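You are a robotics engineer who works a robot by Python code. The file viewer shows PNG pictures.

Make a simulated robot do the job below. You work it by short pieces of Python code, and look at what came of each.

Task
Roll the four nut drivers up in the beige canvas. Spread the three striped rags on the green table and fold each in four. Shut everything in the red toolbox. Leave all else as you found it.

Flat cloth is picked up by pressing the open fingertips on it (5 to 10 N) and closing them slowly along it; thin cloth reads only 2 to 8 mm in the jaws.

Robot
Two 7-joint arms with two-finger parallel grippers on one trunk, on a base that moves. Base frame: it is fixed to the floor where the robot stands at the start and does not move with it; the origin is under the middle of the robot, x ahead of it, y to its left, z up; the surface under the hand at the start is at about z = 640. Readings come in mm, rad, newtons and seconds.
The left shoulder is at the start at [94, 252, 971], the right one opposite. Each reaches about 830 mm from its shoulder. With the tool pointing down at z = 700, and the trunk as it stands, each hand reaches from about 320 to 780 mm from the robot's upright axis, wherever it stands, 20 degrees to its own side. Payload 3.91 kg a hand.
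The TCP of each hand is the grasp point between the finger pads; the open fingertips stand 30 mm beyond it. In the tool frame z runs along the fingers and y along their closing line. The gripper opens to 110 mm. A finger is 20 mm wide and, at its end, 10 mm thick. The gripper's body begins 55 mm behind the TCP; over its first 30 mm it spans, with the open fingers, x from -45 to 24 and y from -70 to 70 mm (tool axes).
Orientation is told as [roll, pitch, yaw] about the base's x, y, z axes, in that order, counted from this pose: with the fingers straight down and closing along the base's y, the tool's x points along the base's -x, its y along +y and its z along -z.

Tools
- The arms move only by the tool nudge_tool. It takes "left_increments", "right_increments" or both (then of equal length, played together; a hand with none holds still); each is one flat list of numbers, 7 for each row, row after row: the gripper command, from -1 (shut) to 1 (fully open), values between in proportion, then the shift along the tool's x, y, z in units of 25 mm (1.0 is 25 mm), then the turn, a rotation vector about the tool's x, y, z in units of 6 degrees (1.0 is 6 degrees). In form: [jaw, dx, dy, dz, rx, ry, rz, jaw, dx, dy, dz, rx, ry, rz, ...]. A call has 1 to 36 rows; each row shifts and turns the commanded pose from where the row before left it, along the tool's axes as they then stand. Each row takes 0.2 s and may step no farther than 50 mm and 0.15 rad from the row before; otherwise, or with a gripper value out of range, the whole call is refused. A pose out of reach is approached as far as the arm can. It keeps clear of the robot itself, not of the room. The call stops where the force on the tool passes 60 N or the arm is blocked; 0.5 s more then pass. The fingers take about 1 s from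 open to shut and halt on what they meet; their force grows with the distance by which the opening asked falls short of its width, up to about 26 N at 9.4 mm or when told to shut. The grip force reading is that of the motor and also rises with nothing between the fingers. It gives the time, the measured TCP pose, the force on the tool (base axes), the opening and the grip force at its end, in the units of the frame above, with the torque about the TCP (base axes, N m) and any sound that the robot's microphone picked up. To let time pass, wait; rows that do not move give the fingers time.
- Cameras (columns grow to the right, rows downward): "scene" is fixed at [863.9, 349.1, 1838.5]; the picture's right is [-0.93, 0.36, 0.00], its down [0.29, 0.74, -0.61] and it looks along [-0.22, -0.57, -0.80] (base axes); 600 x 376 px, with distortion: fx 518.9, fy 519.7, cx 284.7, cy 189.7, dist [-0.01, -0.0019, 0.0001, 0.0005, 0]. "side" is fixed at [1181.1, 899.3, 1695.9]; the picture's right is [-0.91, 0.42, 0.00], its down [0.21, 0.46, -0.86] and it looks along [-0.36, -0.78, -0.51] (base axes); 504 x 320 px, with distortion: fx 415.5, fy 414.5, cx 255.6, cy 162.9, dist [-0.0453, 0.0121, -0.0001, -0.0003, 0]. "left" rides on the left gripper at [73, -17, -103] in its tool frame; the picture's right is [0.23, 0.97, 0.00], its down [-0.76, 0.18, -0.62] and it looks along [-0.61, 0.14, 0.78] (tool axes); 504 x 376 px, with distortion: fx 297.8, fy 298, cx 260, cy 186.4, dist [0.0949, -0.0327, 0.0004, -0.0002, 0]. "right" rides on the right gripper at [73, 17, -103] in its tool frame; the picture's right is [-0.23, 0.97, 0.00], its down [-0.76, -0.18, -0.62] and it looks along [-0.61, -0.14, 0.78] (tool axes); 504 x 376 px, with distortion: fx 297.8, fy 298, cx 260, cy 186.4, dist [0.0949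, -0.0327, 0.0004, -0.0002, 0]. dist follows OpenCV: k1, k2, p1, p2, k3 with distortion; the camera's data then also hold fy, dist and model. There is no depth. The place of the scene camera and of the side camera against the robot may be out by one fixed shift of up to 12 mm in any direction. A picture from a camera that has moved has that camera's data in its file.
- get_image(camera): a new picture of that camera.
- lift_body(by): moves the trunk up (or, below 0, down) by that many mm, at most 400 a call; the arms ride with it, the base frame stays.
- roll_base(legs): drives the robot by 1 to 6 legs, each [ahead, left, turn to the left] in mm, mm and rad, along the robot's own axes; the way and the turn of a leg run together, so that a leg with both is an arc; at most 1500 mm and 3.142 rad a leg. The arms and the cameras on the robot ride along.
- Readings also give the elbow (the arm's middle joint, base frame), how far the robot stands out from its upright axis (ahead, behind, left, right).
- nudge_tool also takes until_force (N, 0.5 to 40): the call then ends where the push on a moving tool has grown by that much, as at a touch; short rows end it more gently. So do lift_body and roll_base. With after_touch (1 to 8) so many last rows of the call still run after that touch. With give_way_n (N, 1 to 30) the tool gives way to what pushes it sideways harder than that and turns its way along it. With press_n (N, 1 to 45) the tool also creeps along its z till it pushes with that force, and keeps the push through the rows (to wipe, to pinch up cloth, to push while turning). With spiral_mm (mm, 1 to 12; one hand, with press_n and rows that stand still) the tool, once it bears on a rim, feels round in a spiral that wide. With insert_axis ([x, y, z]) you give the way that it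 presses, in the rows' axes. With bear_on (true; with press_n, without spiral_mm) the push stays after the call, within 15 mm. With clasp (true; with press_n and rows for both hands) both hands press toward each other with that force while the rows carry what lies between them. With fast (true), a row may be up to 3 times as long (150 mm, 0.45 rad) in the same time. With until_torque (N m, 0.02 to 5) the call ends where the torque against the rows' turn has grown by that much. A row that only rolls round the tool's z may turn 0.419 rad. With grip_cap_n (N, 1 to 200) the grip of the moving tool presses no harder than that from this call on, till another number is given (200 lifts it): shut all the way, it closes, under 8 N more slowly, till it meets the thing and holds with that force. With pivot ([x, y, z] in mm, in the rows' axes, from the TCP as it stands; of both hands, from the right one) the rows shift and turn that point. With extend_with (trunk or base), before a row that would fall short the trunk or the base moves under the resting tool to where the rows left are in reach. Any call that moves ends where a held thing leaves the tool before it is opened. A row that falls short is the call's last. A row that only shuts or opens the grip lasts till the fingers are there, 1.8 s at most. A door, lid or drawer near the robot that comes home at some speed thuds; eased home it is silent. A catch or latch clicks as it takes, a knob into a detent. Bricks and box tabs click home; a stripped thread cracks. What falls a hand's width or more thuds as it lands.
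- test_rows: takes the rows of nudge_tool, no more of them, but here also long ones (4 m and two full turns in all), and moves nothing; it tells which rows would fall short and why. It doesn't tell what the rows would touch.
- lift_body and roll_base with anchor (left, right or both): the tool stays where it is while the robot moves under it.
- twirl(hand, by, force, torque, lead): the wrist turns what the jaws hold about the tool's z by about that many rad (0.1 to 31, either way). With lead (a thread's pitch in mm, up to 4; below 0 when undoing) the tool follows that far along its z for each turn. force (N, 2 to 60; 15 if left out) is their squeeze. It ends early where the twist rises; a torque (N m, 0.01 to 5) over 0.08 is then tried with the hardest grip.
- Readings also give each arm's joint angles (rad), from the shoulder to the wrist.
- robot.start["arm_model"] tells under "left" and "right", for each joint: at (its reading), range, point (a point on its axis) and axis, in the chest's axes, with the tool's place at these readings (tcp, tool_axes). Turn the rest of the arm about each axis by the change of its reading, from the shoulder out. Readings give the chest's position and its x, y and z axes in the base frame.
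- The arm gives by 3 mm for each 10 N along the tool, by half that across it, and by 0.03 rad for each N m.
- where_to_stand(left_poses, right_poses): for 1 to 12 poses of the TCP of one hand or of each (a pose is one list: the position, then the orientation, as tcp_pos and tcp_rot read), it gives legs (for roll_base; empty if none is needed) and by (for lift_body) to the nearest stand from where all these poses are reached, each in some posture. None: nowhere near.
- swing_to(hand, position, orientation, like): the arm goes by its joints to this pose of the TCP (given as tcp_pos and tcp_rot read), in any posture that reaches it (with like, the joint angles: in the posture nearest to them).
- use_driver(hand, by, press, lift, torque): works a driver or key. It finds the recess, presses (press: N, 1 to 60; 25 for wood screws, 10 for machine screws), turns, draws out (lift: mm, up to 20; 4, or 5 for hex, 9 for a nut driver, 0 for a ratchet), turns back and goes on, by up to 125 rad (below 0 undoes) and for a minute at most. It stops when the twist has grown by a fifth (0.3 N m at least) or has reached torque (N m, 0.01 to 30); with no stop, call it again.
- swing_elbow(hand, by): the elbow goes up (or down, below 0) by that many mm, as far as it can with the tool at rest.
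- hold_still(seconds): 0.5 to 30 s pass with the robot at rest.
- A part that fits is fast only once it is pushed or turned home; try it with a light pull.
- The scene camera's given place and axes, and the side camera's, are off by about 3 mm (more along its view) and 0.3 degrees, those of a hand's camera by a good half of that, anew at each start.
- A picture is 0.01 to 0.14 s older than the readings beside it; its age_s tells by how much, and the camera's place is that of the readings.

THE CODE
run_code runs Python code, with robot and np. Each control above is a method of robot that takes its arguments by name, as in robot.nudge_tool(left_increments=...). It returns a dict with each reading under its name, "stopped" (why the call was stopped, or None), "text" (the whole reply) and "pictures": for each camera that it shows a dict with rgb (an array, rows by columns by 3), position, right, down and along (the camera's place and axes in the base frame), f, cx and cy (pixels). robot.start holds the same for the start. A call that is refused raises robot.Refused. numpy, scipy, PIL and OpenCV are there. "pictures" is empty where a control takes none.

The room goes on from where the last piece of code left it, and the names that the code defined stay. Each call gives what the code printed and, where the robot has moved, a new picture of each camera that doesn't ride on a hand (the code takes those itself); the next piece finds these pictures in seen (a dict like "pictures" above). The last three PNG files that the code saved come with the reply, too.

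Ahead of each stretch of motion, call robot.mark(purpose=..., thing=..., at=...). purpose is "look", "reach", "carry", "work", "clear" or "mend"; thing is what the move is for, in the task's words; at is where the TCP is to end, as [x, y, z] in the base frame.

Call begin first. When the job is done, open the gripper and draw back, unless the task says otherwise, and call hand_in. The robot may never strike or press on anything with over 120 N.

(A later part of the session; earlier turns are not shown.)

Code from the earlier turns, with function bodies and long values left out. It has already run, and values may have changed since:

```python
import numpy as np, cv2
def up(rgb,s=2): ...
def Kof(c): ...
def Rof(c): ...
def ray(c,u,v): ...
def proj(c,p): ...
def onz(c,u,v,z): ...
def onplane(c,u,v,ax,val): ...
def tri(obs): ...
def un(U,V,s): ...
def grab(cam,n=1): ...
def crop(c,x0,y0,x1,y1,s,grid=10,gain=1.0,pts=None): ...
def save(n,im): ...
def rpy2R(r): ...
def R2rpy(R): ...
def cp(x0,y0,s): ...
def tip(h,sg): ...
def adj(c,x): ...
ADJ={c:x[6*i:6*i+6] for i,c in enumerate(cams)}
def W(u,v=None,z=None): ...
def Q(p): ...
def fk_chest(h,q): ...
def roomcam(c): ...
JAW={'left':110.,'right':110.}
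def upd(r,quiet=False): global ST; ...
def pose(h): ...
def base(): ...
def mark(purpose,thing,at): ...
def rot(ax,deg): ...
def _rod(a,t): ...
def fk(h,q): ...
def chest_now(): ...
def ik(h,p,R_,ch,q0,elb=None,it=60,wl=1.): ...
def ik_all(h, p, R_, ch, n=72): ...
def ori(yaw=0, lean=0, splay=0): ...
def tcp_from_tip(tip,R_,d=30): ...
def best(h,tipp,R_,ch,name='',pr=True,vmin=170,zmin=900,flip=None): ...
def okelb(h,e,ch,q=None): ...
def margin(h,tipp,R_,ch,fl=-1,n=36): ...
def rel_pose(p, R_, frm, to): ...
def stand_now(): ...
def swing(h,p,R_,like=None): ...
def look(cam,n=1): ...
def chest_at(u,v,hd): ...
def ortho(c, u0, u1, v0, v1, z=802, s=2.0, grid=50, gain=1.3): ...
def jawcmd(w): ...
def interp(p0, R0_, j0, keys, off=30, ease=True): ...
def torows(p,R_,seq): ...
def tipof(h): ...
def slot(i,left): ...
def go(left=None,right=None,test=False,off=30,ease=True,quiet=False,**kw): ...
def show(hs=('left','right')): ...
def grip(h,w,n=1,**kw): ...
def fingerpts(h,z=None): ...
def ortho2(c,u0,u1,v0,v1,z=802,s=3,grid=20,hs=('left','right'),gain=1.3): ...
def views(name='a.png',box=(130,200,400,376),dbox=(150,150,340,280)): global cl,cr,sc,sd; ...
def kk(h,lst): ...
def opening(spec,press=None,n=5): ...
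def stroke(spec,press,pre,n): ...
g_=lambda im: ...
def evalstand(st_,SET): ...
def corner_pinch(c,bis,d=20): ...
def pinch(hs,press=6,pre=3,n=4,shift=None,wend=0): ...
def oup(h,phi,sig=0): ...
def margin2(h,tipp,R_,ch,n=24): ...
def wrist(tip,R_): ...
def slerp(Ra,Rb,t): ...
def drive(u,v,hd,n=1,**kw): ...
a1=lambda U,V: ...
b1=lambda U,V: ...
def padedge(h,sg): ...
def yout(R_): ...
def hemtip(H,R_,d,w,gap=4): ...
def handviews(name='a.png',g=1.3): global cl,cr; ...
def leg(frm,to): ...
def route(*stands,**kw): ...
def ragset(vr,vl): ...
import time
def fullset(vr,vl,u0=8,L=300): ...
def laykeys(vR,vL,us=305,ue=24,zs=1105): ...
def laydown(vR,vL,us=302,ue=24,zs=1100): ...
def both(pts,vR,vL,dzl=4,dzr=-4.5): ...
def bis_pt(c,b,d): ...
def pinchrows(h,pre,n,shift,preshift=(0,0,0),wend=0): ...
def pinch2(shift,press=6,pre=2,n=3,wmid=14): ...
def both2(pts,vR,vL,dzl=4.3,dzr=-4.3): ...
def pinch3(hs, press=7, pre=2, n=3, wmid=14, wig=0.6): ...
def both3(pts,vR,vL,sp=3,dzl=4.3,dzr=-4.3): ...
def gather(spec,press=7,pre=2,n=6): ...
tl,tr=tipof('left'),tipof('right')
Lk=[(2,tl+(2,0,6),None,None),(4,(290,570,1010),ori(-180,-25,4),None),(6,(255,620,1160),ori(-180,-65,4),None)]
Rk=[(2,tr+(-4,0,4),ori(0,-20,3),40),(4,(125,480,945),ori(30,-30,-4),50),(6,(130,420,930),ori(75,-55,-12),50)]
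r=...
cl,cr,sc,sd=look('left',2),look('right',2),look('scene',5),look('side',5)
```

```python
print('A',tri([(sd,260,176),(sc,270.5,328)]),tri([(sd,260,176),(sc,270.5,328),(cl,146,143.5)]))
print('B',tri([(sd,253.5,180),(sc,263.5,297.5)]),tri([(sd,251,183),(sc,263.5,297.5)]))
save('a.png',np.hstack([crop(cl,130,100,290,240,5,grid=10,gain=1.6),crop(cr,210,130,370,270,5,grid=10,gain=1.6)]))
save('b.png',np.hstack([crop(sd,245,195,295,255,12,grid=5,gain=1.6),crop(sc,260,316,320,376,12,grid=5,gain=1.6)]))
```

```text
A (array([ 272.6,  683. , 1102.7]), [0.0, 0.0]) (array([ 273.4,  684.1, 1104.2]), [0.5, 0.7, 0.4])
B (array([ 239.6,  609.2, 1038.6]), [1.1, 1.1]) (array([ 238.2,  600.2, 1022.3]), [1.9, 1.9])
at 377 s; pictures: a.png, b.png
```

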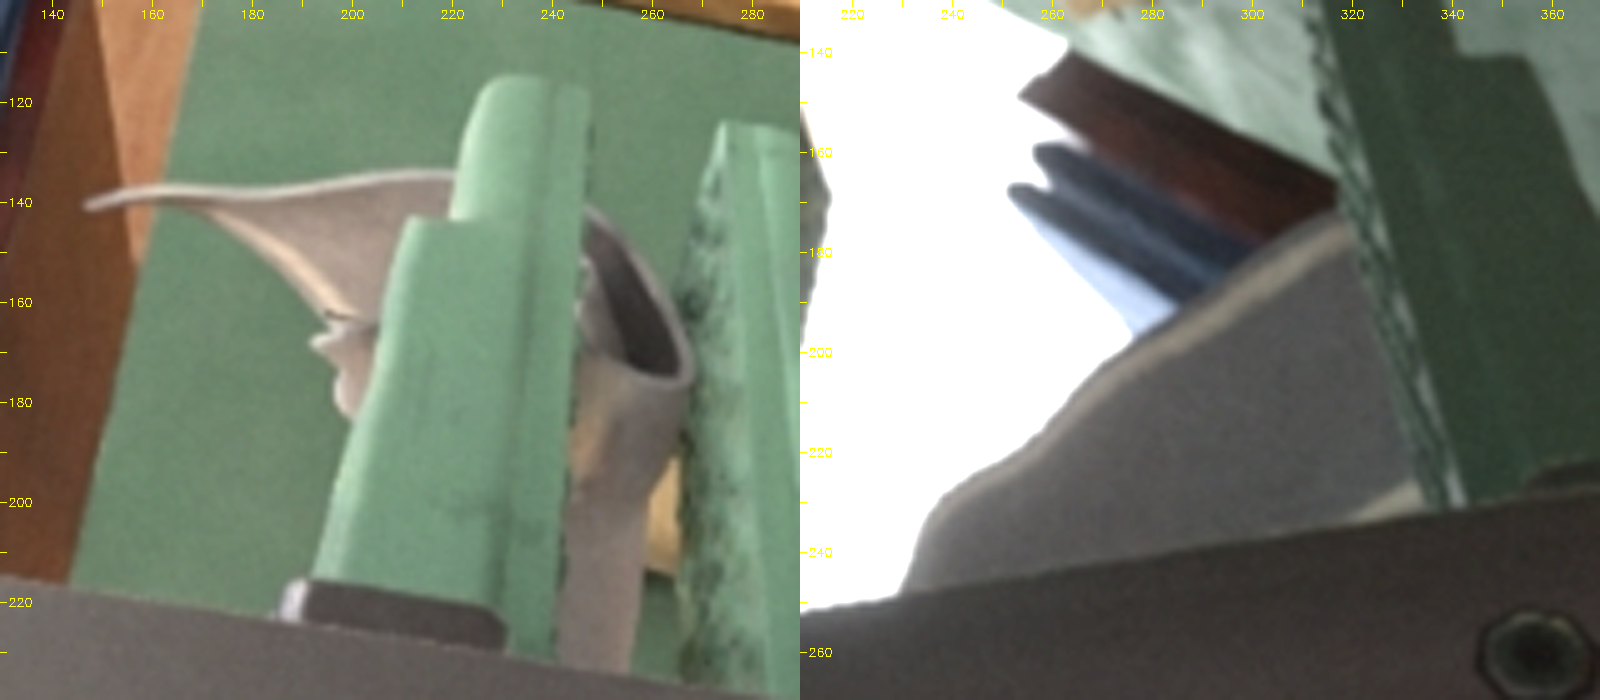

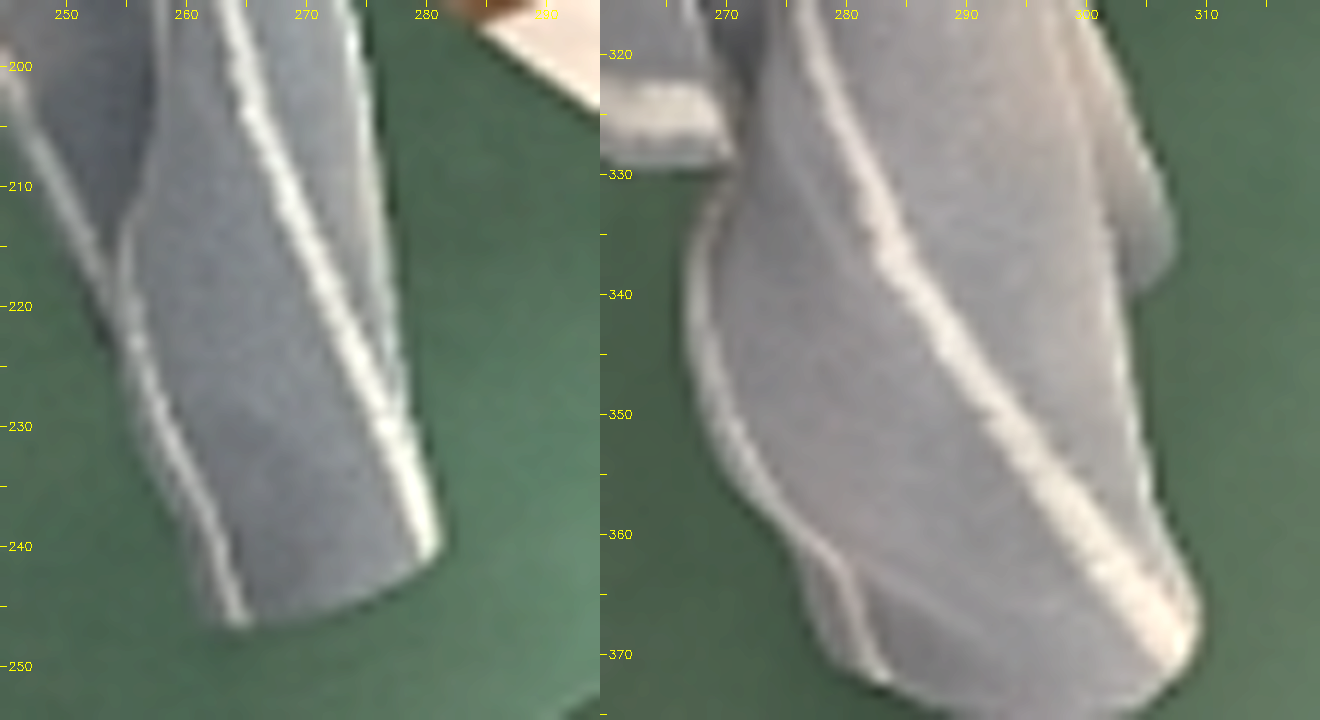

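```python
Lk=[(3,(300,572,1156),ori(-180,-62,6),None),(2,(292,570,1118),ori(-180,-58,6),None),(2,(248,570,1084),ori(-180,-52,6),None),(4,(135,570,975),ori(-180,-40,8),None),(4,(84,570,900),ori(-180,-28,10),None)]
Rk=[(3,(175,400,925),ori(80,-45,-12),50),(2,(200,390,915),ori(84,-36,-12),50),(2,(222,385,905),ori(87,-28,-10),50),(4,(240,385,890),ori(90,-16,-8),50),(4,(245,400,875),ori(90,-8,-5),50)]
r=go(left=Lk,right=Rk,test=True)
if 'every row' in r['text']:
    mark('mend','grey striped rag',(70,575,926))
    r=go(left=Lk,right=Rk)
    views(box=(150,200,400,376),dbox=(180,140,340,280))
    save('b.png',np.hstack([ortho2(c,60,360,430,730,z=802,s=2.5,grid=20,hs=()) for c in(sc,sd)]))
```

```text
15 rows: every row is in reach
t 380.5 stopped: None | base [-235.1  645.4] -11.4
  left tip [ 83.9 569.2 899.5] z [0.46, -0.17, -0.87] F [-6.2 -5.4  0. ] w 11.4 g 25.2 elb [ 139.  872. 1105.] q [1.4, 0.2, -1.8, 2.2, 0.6, -1.7, -1.0]
  right tip [245.6 400.5 875.2] z [0.14, 0.09, -0.99] F [ 2.2 -3.7 -2.6] w 50.6 g 0.1 elb [ -32.  197. 1103.] q [1.3, 0.5, -1.3, 1.5, 1.1, -1.4, -0.8]
  >> stops so far: 1, the hardest at 111 N
    left None tip [ 83.9 569.2 899.5] miss [-0.1 -0.8 -0.5] 0.3
    right None tip [245.6 400.5 875.2] miss [0.6 0.3 0.2] 0.4
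at 381 s; pictures: scene, side, a.png, b.png
```

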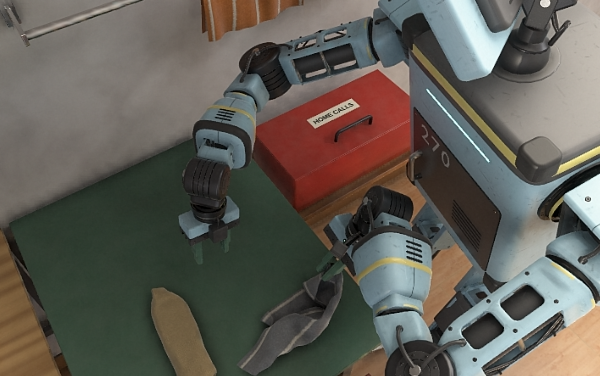

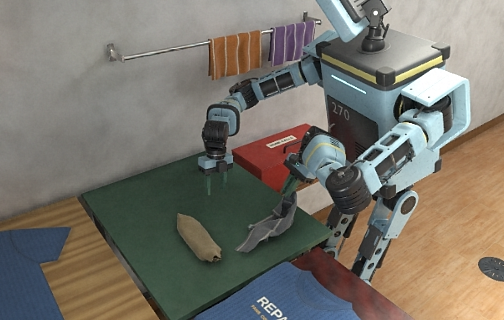

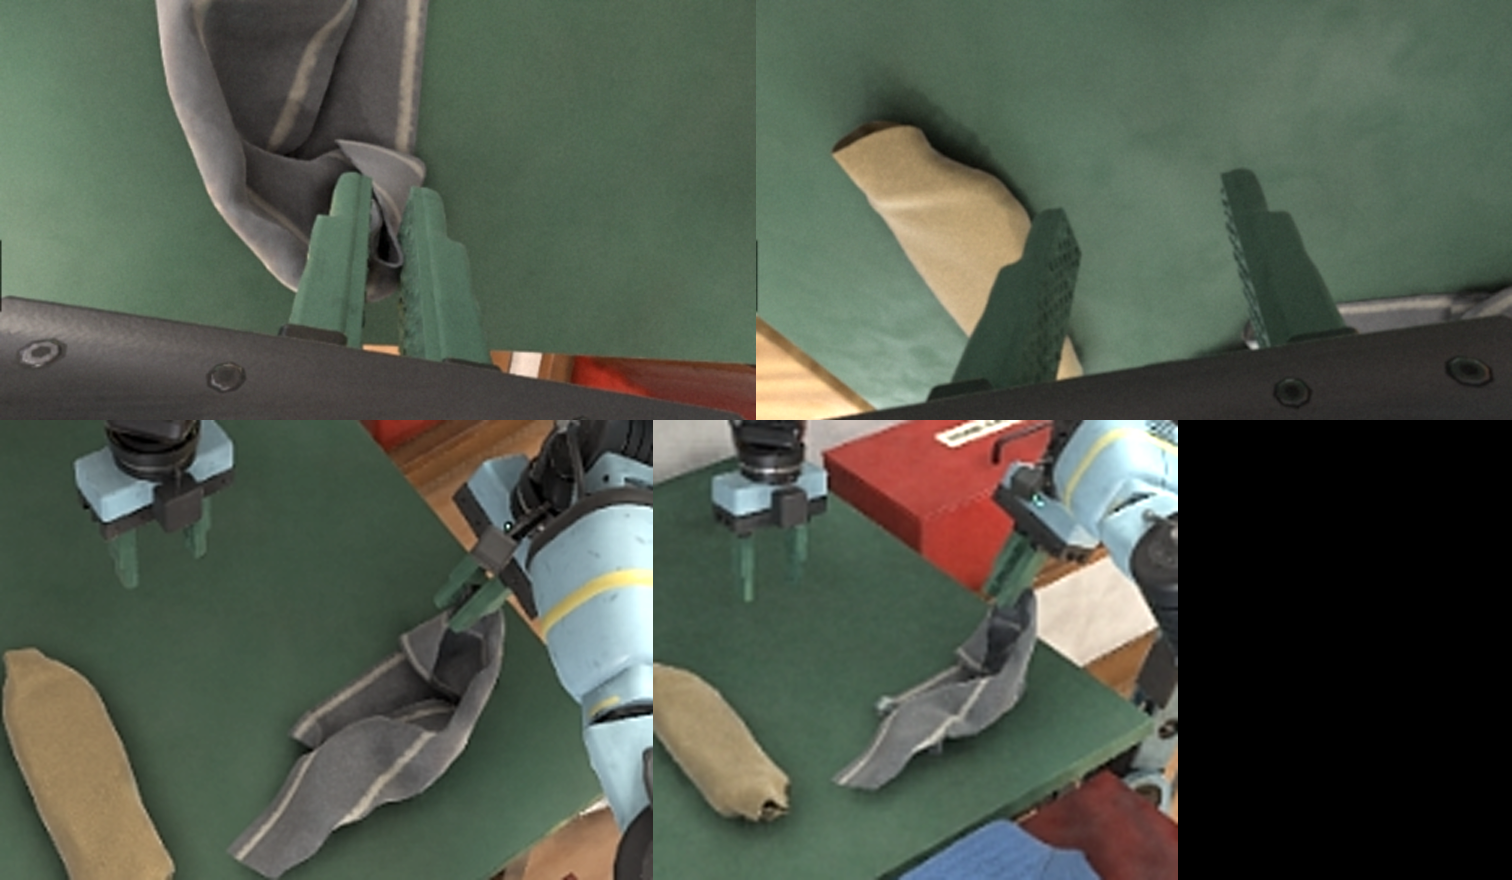

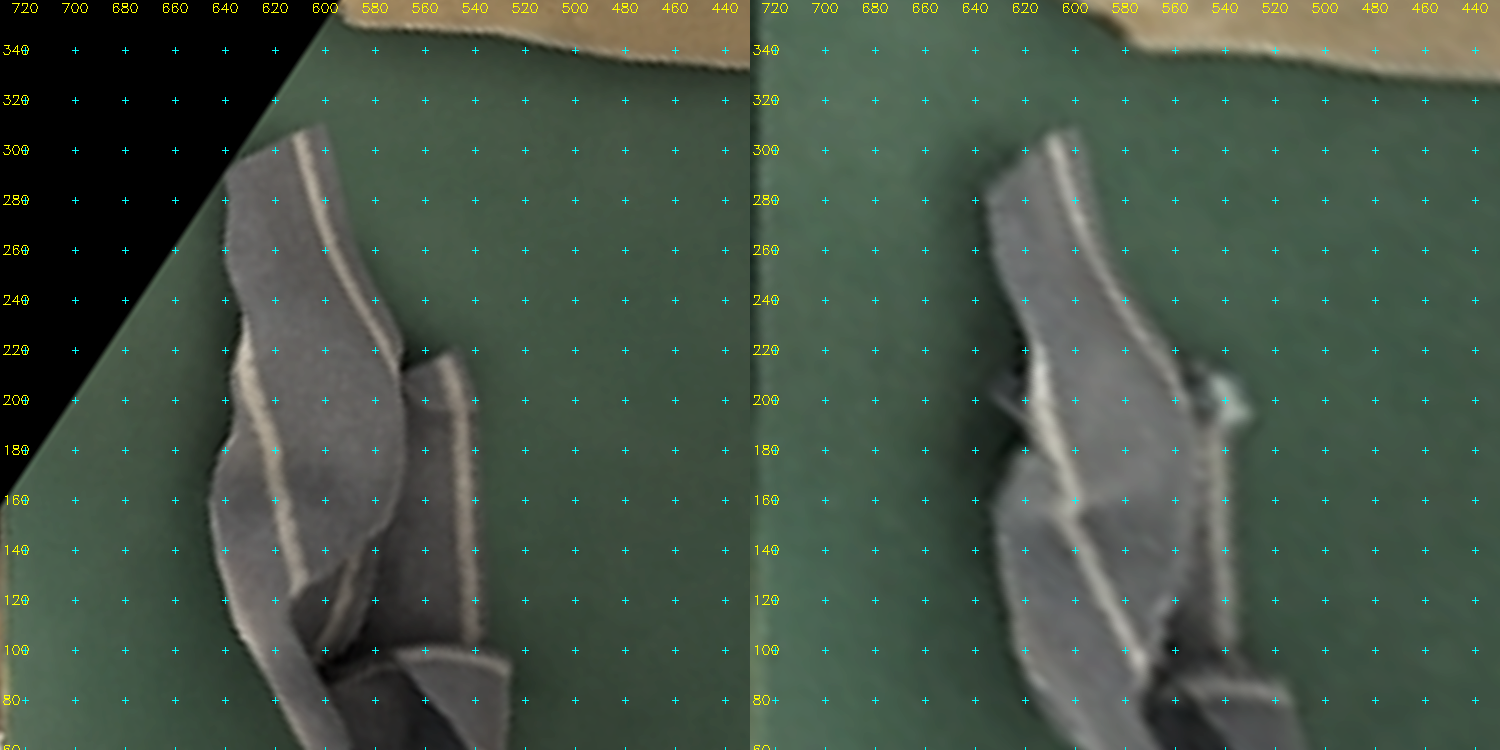

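```python
Lk=[(5,(190,590,1060),ori(-180,-50,8),None),(5,(270,610,1250),ori(-180,-72,8),None),(5,(300,620,1385),ori(-180,-85,8),None)]
Rk=[(5,(220,400,900),ori(90,-45,-8),50),(5,(200,430,940),ori(90,-85,-10),46),(5,(190,480,985),ori(90,-122,-10),42)]
r=go(left=Lk,right=Rk,test=True)
if 'every row' in r['text']:
    mark('mend','grey striped rag',(270,625,1388))
    r=go(left=Lk,right=Rk)
    time.sleep(2.5)
    cl,cr,sc,sd=look('left',2),look('right',2),look('scene',3),look('side',3)
    save('a.png',np.hstack([crop(sd,180,40,320,220,4.5,grid=10,gain=1.5),crop(sc,150,176,330,356,4.5,grid=10,gain=1.5)]))
    save('b.png',np.hstack([crop(cl,0,0,504,376,1.5,grid=0,gain=1.4),crop(cr,0,0,504,376,1.5,grid=20,gain=1.4)]))
```

```text
15 rows: every row is in reach
t 384.6 stopped: None | base [-235.1  645.4] -11.4
  left tip [ 299.   618.7 1386.2] z [0.99, -0.14, -0.08] F [-6.3 -6.5  1.5] w 11.4 g 24.3 elb [ 127.  954. 1380.] q [2.3, 0.5, -1.5, 2.1, 0.6, -1.7, -1.6]
  right tip [189.4 480.  983.8] z [0.83, 0.17, 0.52] F [ 1.  -1.5 -0.9] w 41.6 g 0.0 elb [-194.  226.  959.] q [0.5, 0.6, -1.2, 1.7, -1.9, -1.0, 0.7]
  >> stops so far: 1, the hardest at 111 N
    left None tip [ 299.   618.7 1386.2] miss [-1.  -1.2  1. ] 0.3
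    right None tip [189.4 480.  983.8] miss [-0.6  0.1 -1.2] 0.2
at 388 s; pictures: scene, side, a.png, b.png
```

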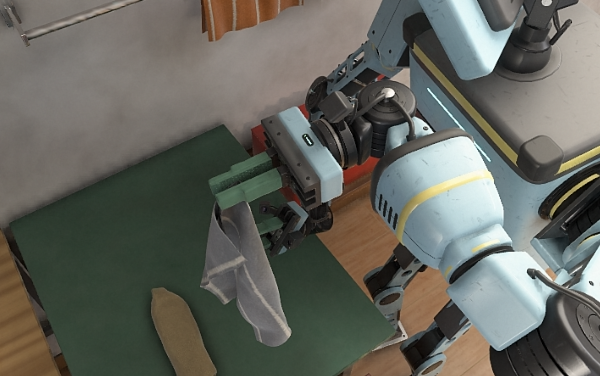

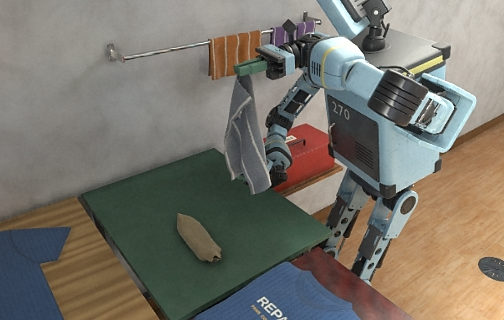

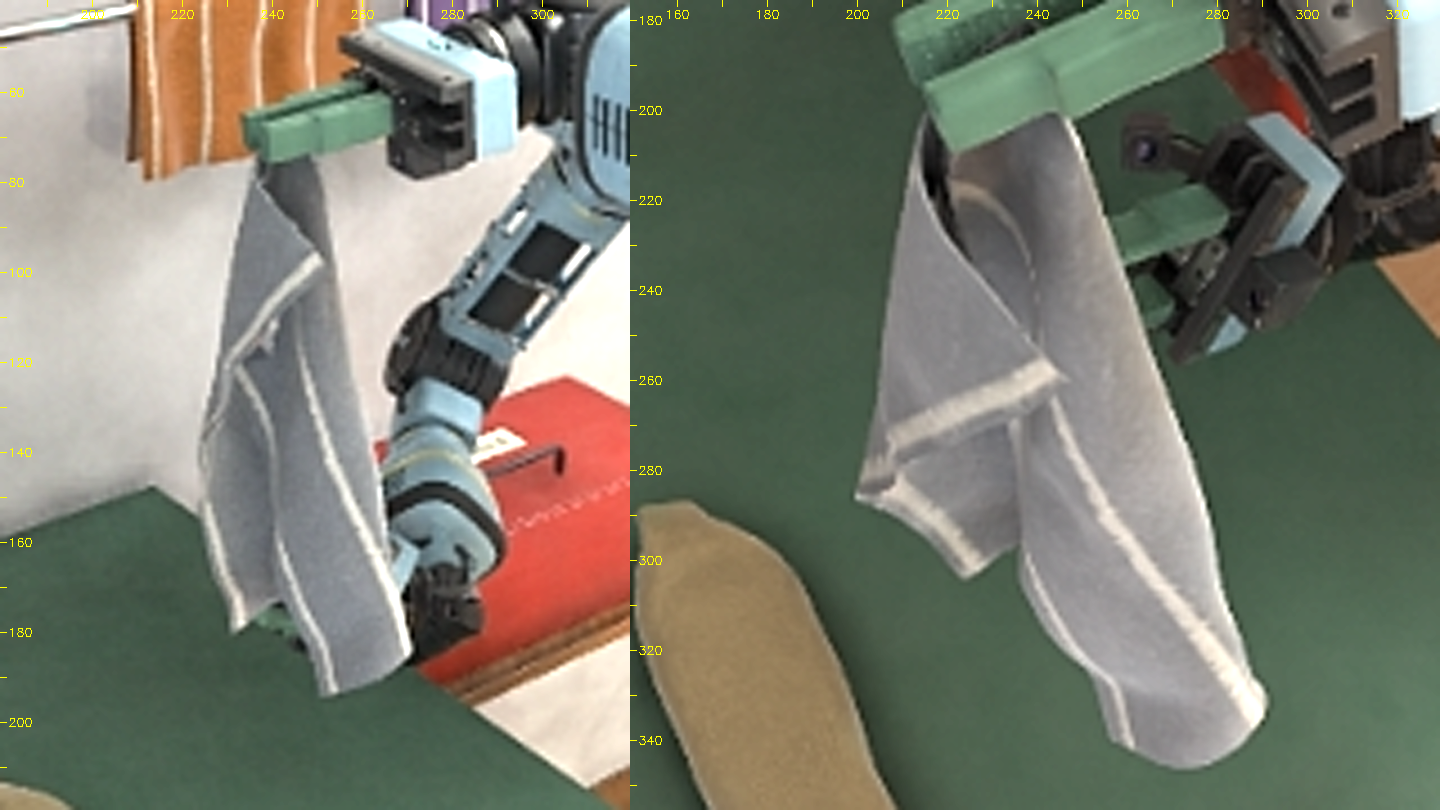

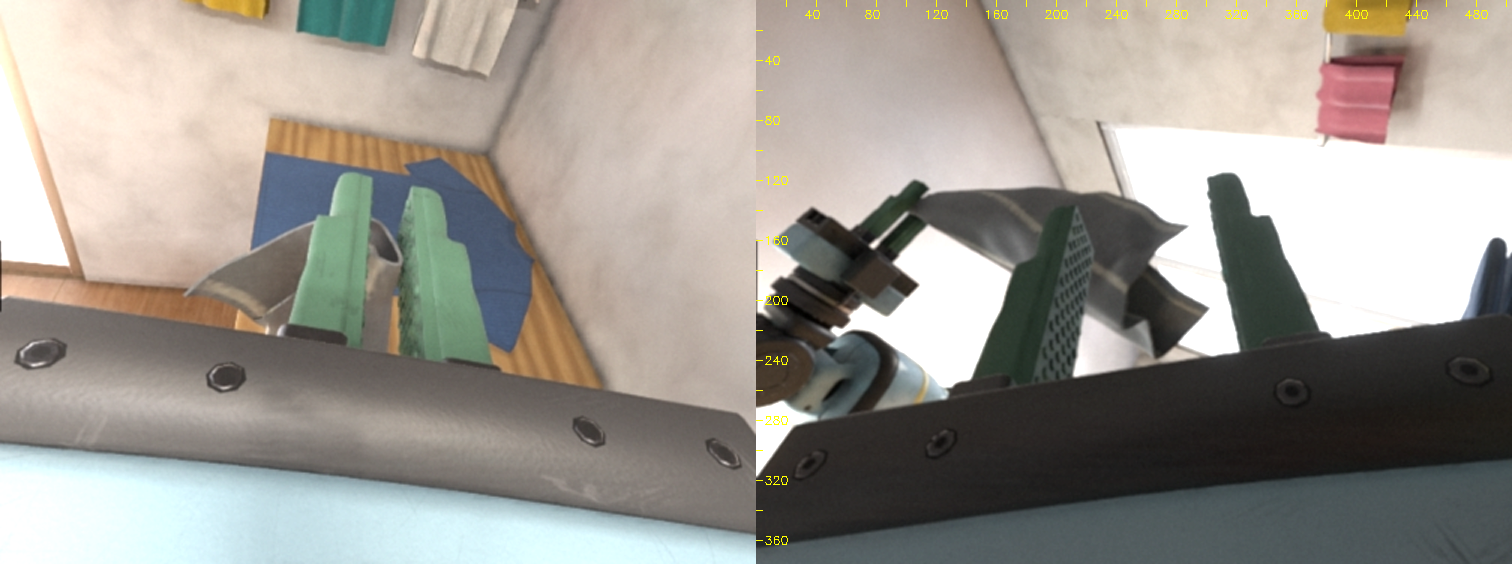

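```python
cl,cr,sc,sd=look('left',1),look('right',3),look('scene',4),look('side',4)
save('a.png',np.hstack([crop(sd,215,140,280,205,11,grid=5,gain=1.6),crop(sc,195,275,295,355,8.94,grid=5,gain=1.6)[:715]]))
save('b.png',crop(cr,200,115,320,250,7,grid=10,gain=1.8))
print('D',tri([(sd,230.5,180),(sc,224,304),(cr,288,151)]))
print('C',tri([(sd,250.5,194),(sc,257,340),(cr,303,204)]))
```

```text
D (array([ 299.3,  589. , 1045.5]), [7.1, 5.1, 11.7])
C (array([ 283.2,  660.6, 1028.8]), [7.0, 3.6, 7.5])
at 388 s; pictures: a.png, b.png
```

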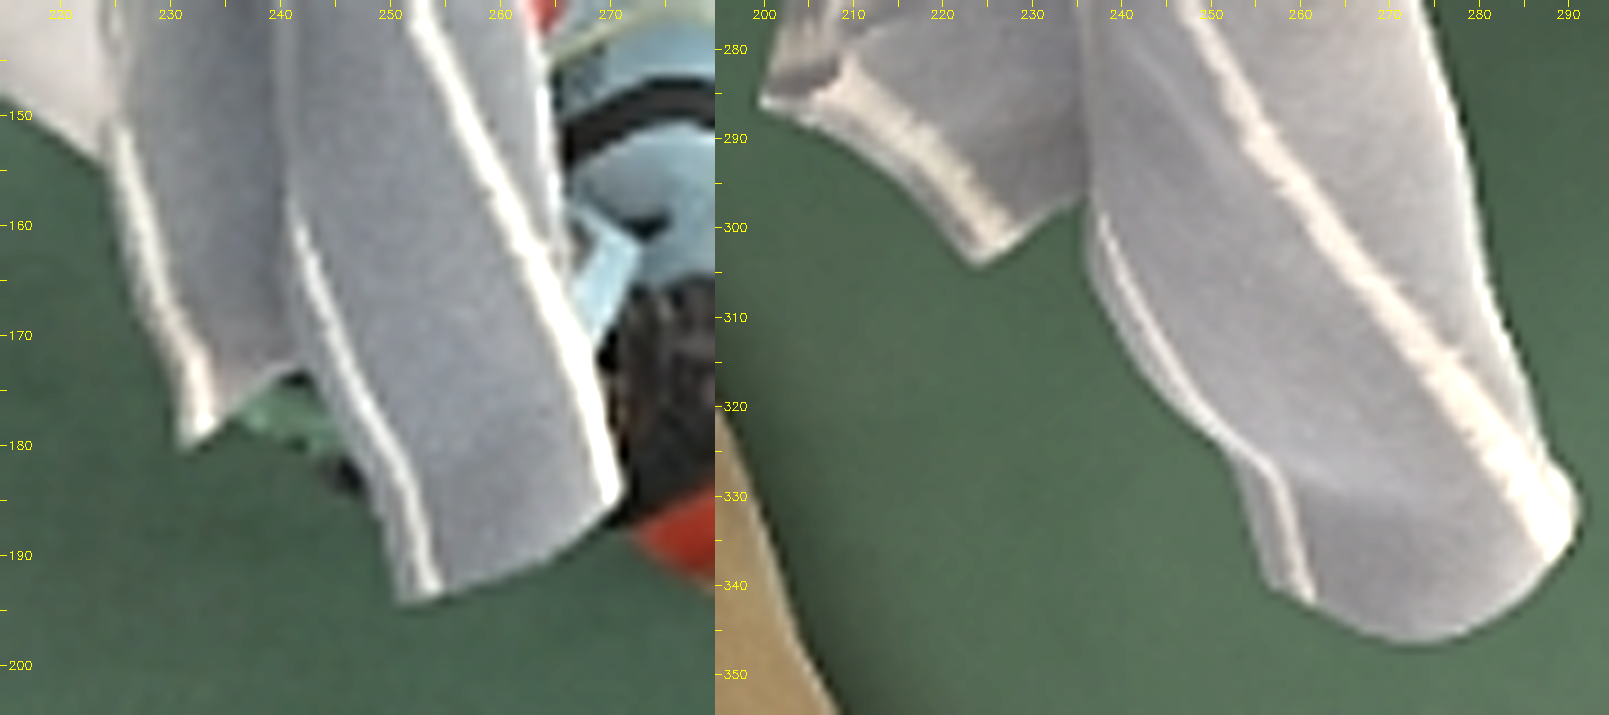

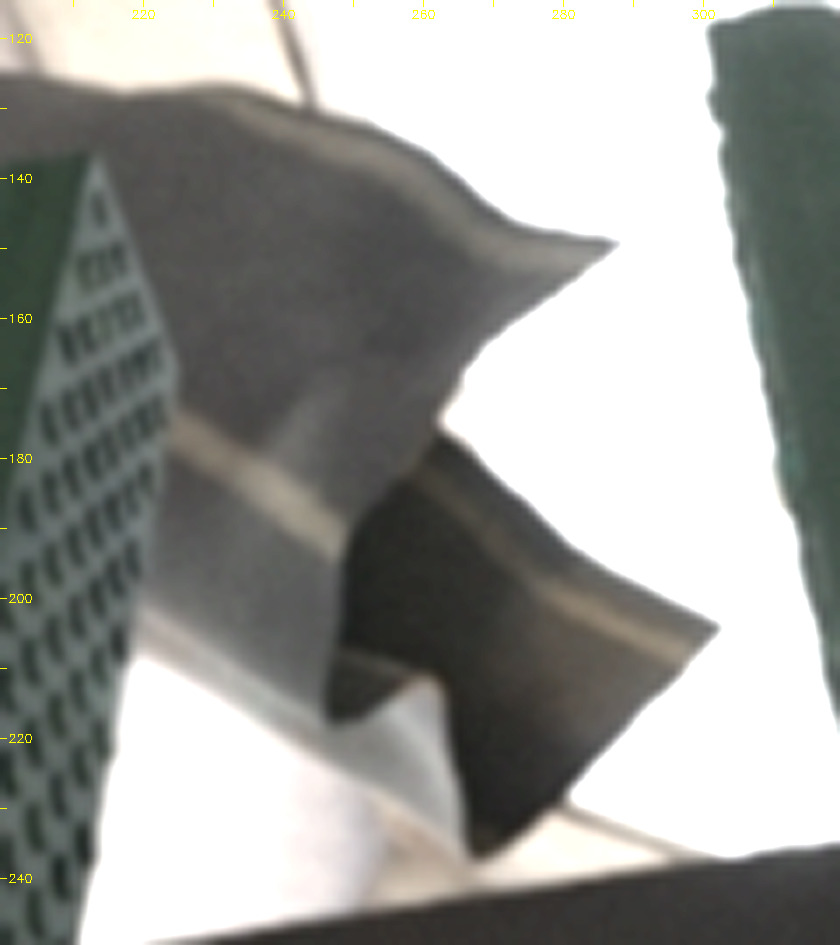

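```python
print(JAW)
print(stand_now())
```

```text
{'left': np.float64(0.0), 'right': np.float64(42.0)}
(np.float64(-235.05486078024936), np.float64(645.3642478659455), np.float64(-11.41030973265986))
at 388 s; pictures: none, as the robot has not moved
```

```python
show()
views('a.png')
```

```text
t 384.6 stopped: None | base [-235.1  645.4] -11.4
  left tip [ 299.   618.7 1386.2] z [0.99, -0.14, -0.08] F [-6.3 -6.5  1.5] w 11.4 g 24.3 elb [ 127.  954. 1380.] q [2.3, 0.5, -1.5, 2.1, 0.6, -1.7, -1.6]
  right tip [189.4 480.  983.8] z [0.83, 0.17, 0.52] F [ 1.  -1.5 -0.9] w 41.6 g 0.0 elb [-194.  226.  959.] q [0.5, 0.6, -1.2, 1.7, -1.9, -1.0, 0.7]
  >> stops so far: 1, the hardest at 111 N
at 388 s; pictures: a.png
```

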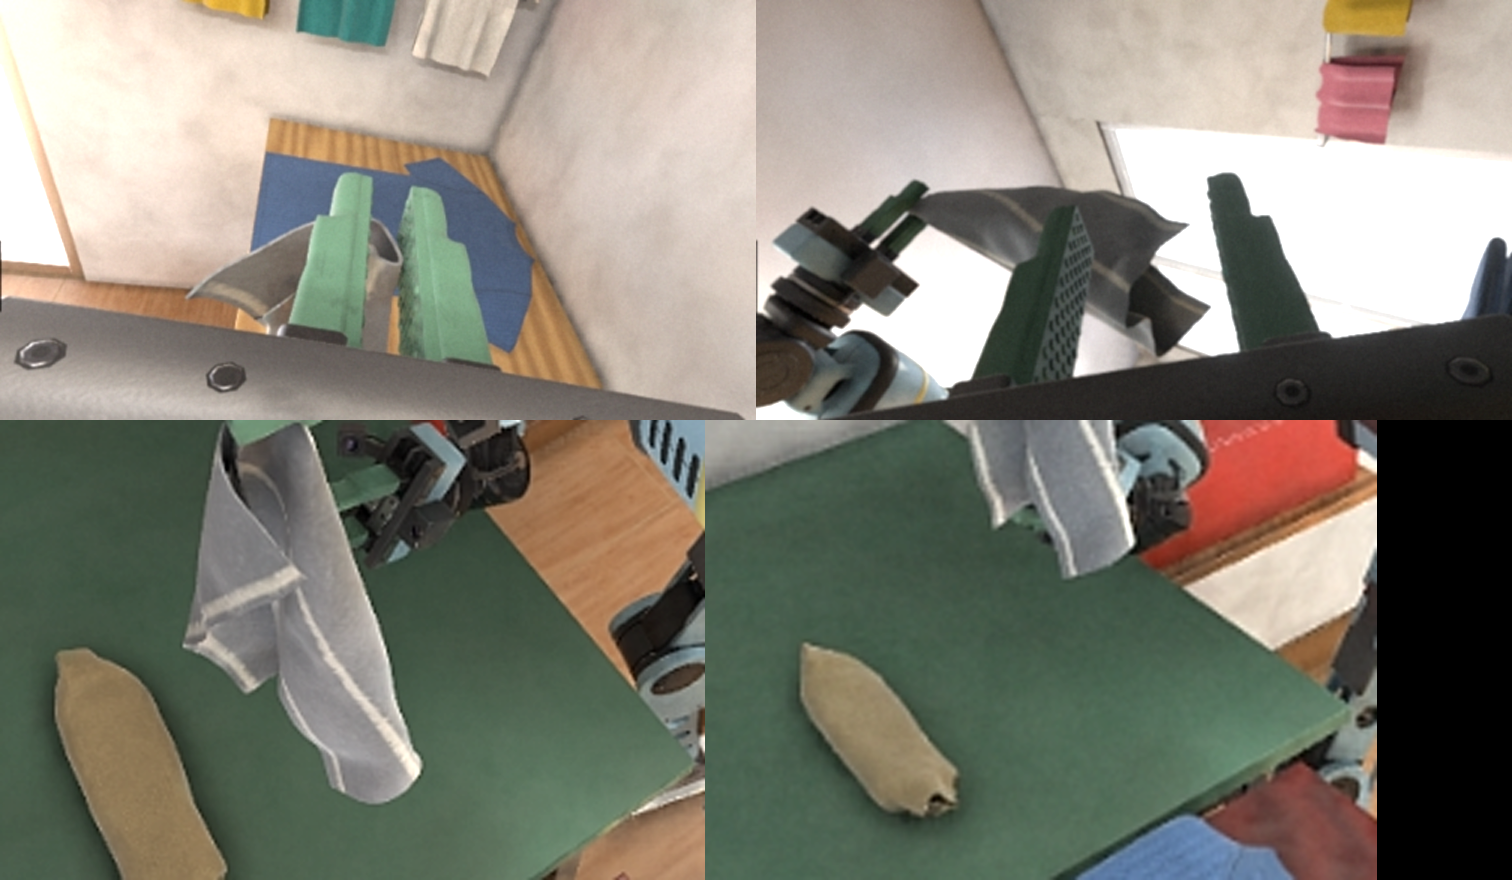

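```python
import time
cl,cr,sc,sd=look('left',2),look('right',3),look('scene',3),look('side',3)
save('a.png',np.hstack([crop(sc,160,170,260,360,5,gain=1.3),crop(sd,200,70,300,260,5,gain=1.3)]))
save('b.png',crop(cr,90,90,350,260,5,gain=1.8))
save('c.png',np.vstack([np.asarray(sc['rgb']),np.pad(np.asarray(sd['rgb']),((0,0),(0,96),(0,0)))]))
```

```text
at 388 s; pictures: a.png, b.png, c.png
```

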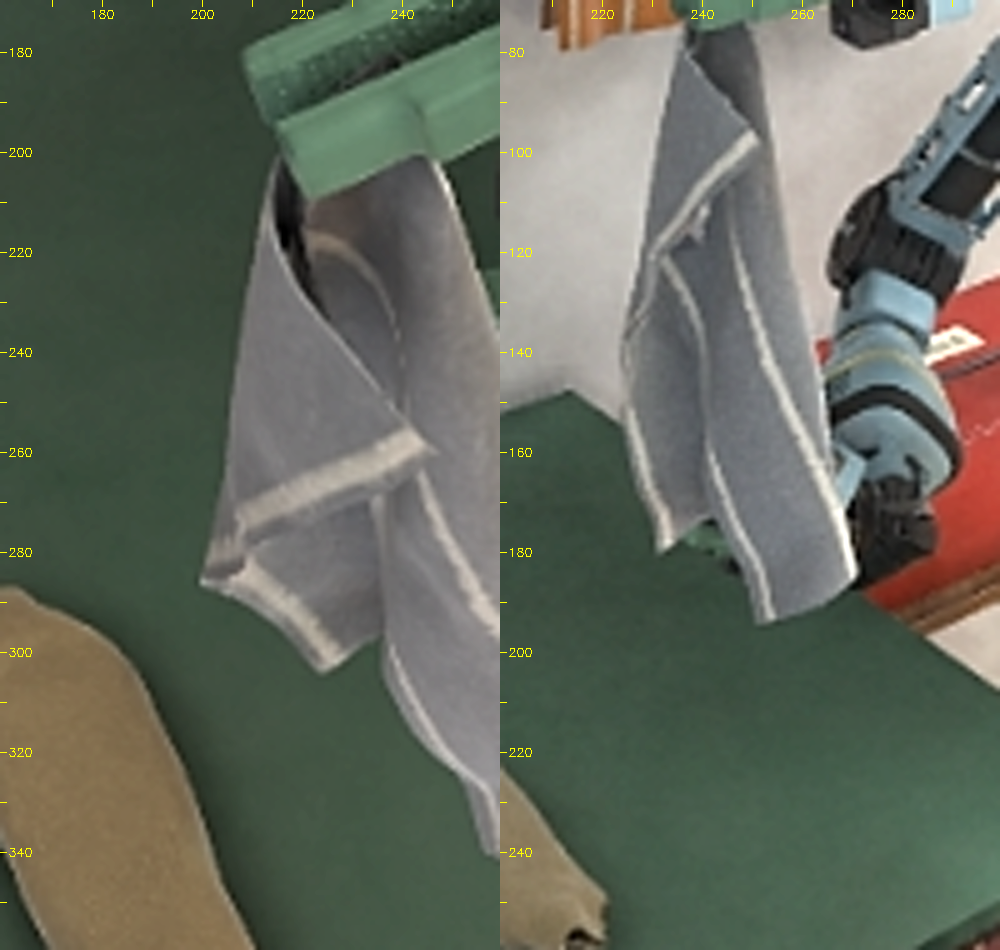

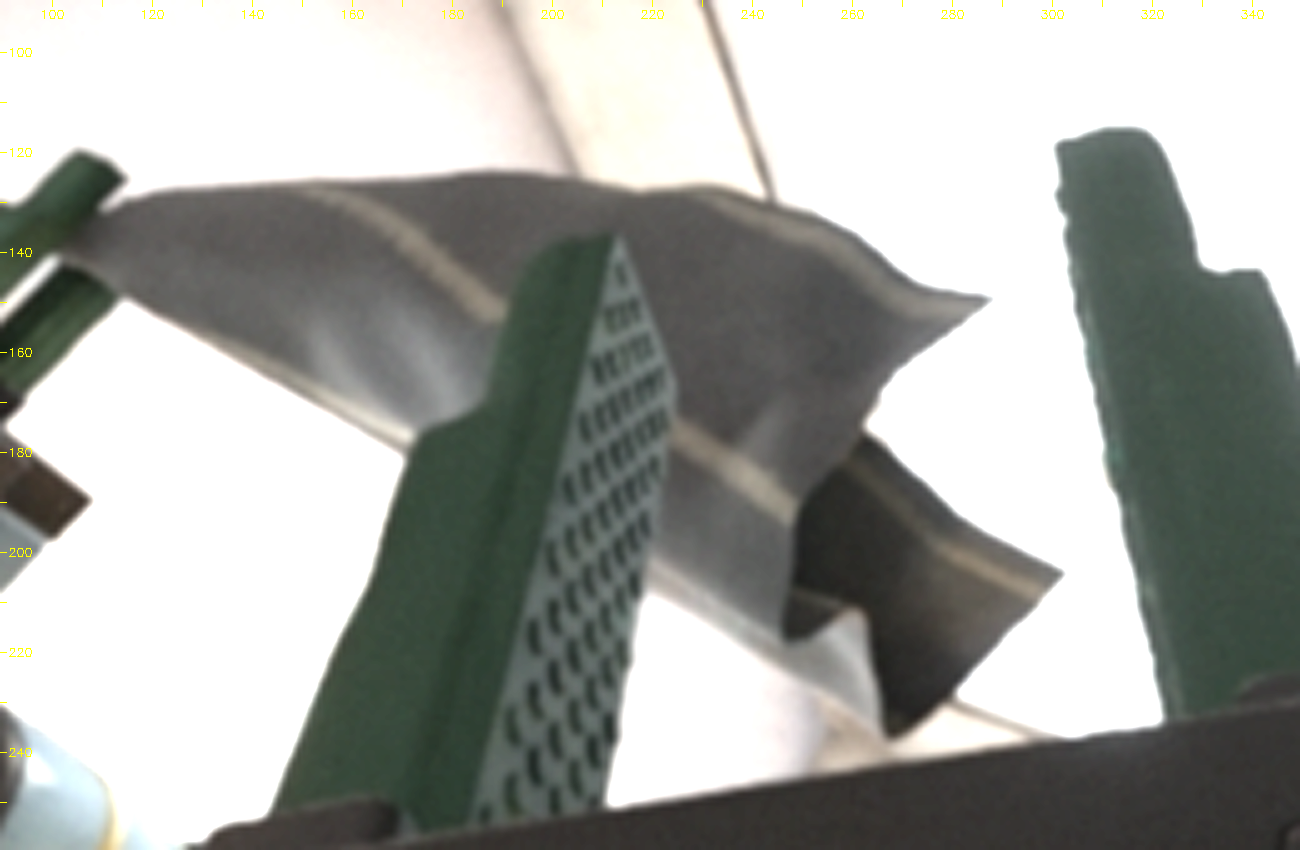

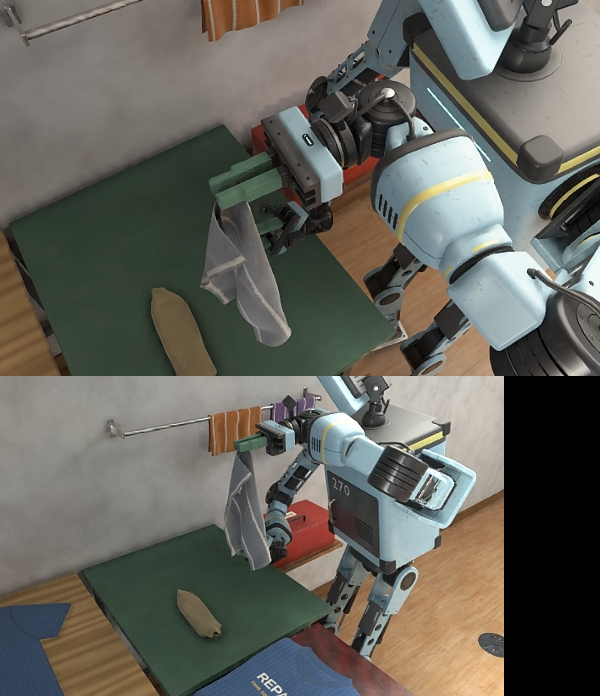

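```python
obsD={'sd':(sd,231.0,180.3),'sc':(sc,224,304),'cr':(cr,287.5,149.3)}
obsC={'sd':(sd,250.8,194.5),'sc':(sc,257,340),'cr':(cr,302,204)}
for nm,ob in(('D',obsD),('C',obsC)):
    for ks in(('sd','sc'),('sd','cr'),('sc','cr'),('sd','sc','cr')):
        print(nm,ks,tri([ob[k] for k in ks]))
print(cr['position'],sc['position'],sd['position'])
print(ADJ)
# check with the left fingertips
print(fingerpts('left')); 
save('a.png',np.hstack([crop(sc,190,160,290,260,5,gain=1.3,pts=fingerpts('left')),crop(sd,210,40,310,140,5,gain=1.3,pts=fingerpts('left')),crop(cr,60,90,160,190,5,gain=1.8,pts=fingerpts('left'))]))
```

```text
D ('sd', 'sc') (array([ 303.1,  588.1, 1051.9]), [0.5, 0.5])
D ('sd', 'cr') (array([ 299.8,  593.4, 1046.9]), [7.6, 7.6])
D ('sc', 'cr') (array([ 297.6,  589. , 1041.2]), [7.2, 7.2])
D ('sd', 'sc', 'cr') (array([ 299.3,  588.9, 1045.5]), [5.4, 5.0, 9.9])
C ('sd', 'sc') (array([ 288.9,  664.5, 1039. ]), [0.6, 0.6])
C ('sd', 'cr') (array([ 263.8,  635.6, 1013.2]), [3.6, 3.6])
C ('sc', 'cr') (array([ 282.6,  663. , 1026.2]), [4.6, 4.6])
C ('sd', 'sc', 'cr') (array([ 283.3,  661.4, 1029.2]), [5.7, 3.5, 7.0])
[ 98.8 384.4 906.5] [ 421.5  948.4 1841.7] [ 850.4 1413.4 1700.6]
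{'scene': array([-3.8, -0. ,  3.2,  0. , -0. ,  0. ]), 'side': array([-6.7, -1.2,  4.7,  0. , -0. ,  0. ]), 'left': array([-0.2, -0.1, -1.1, -0. ,  0. ,  0. ]), 'right': array([-3.1,  1.6,  0.5,  0. ,  0. , -0. ])}
[[ 299.   613.1 1396.2]
 [ 297.6  603.2 1396.3]
 [ 295.9  603.2 1376.4]
 [ 297.4  613.1 1376.3]
 [ 300.6  624.4 1396. ]
 [ 302.   634.3 1395.9]
 [ 300.4  634.3 1376. ]
 [ 299.   624.4 1376.1]]
at 388 s; pictures: a.png
```

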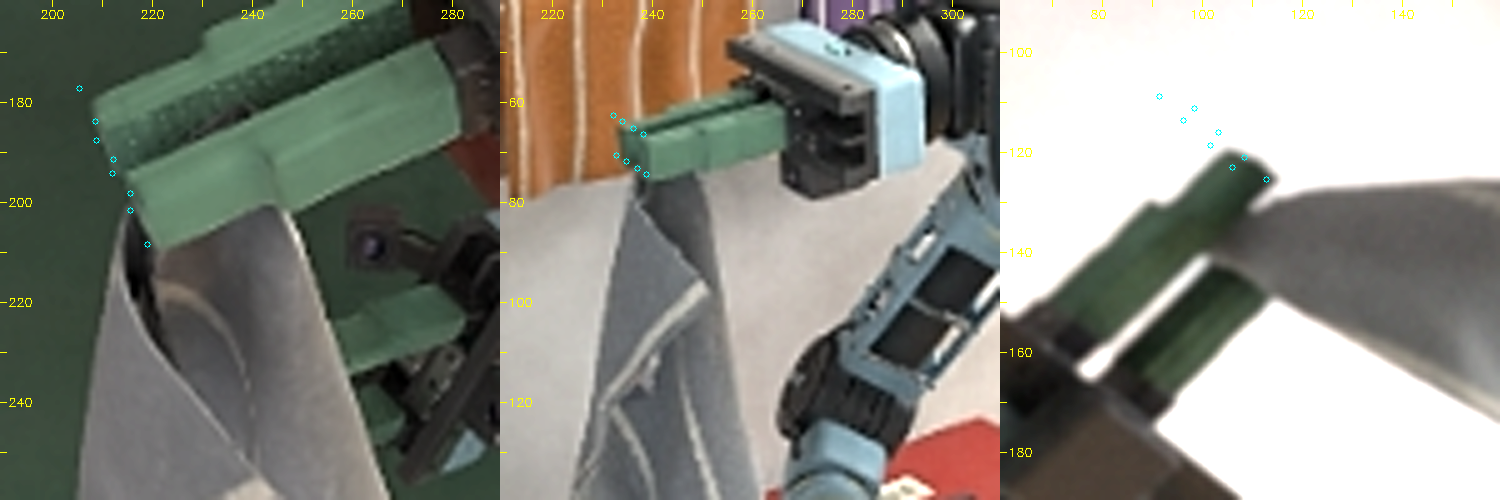

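```python
D0=tri([obsD['sd'],obsD['sc']])[0]; C0=tri([obsC['sd'],obsC['sc']])[0]
print(proj(cr,[D0,C0]))
print({k:v for k,v in cr.items() if k!='rgb'})
p,R_=pose('right'); print(p,R_, p+R_@np.array([73,17,-103]), R_@np.array([-0.61,-0.14,0.78]))
save('a.png',np.hstack([crop(cr,150,80,400,280,3,gain=1.8,pts=np.vstack([fingerpts('right'),D0,C0])),crop(sc,220,180,340,280,6,gain=1.3,pts=fingerpts('right'))]))
save('b.png',crop(sd,210,130,310,220,8,gain=1.5,pts=fingerpts('right')))
```

```text
[[280.4 136.5]
 [295.5 194.2]]
{'position': array([ 98.8, 384.4, 906.5]), 'right': array([ 0.5,  0.2, -0.8]), 'down': array([-0.7,  0.6, -0.2]), 'along': array([0.5, 0.7, 0.5]), 'f': 297.8, 'cx': 260.0, 'cy': 186.4, 'fy': 298.0, 'dist': array([ 0.1, -0. ,  0. , -0. ,  0. ]), 'model': 'radial', 'age_s': 0.029}
[164.4 474.9 968.1] [[ 0.1  0.5  0.8]
 [-1.   0.   0.2]
 [ 0.1 -0.8  0.5]] [ 98.2 385.3 906.3] [0.5 0.7 0.5]
at 388 s; pictures: a.png, b.png
```

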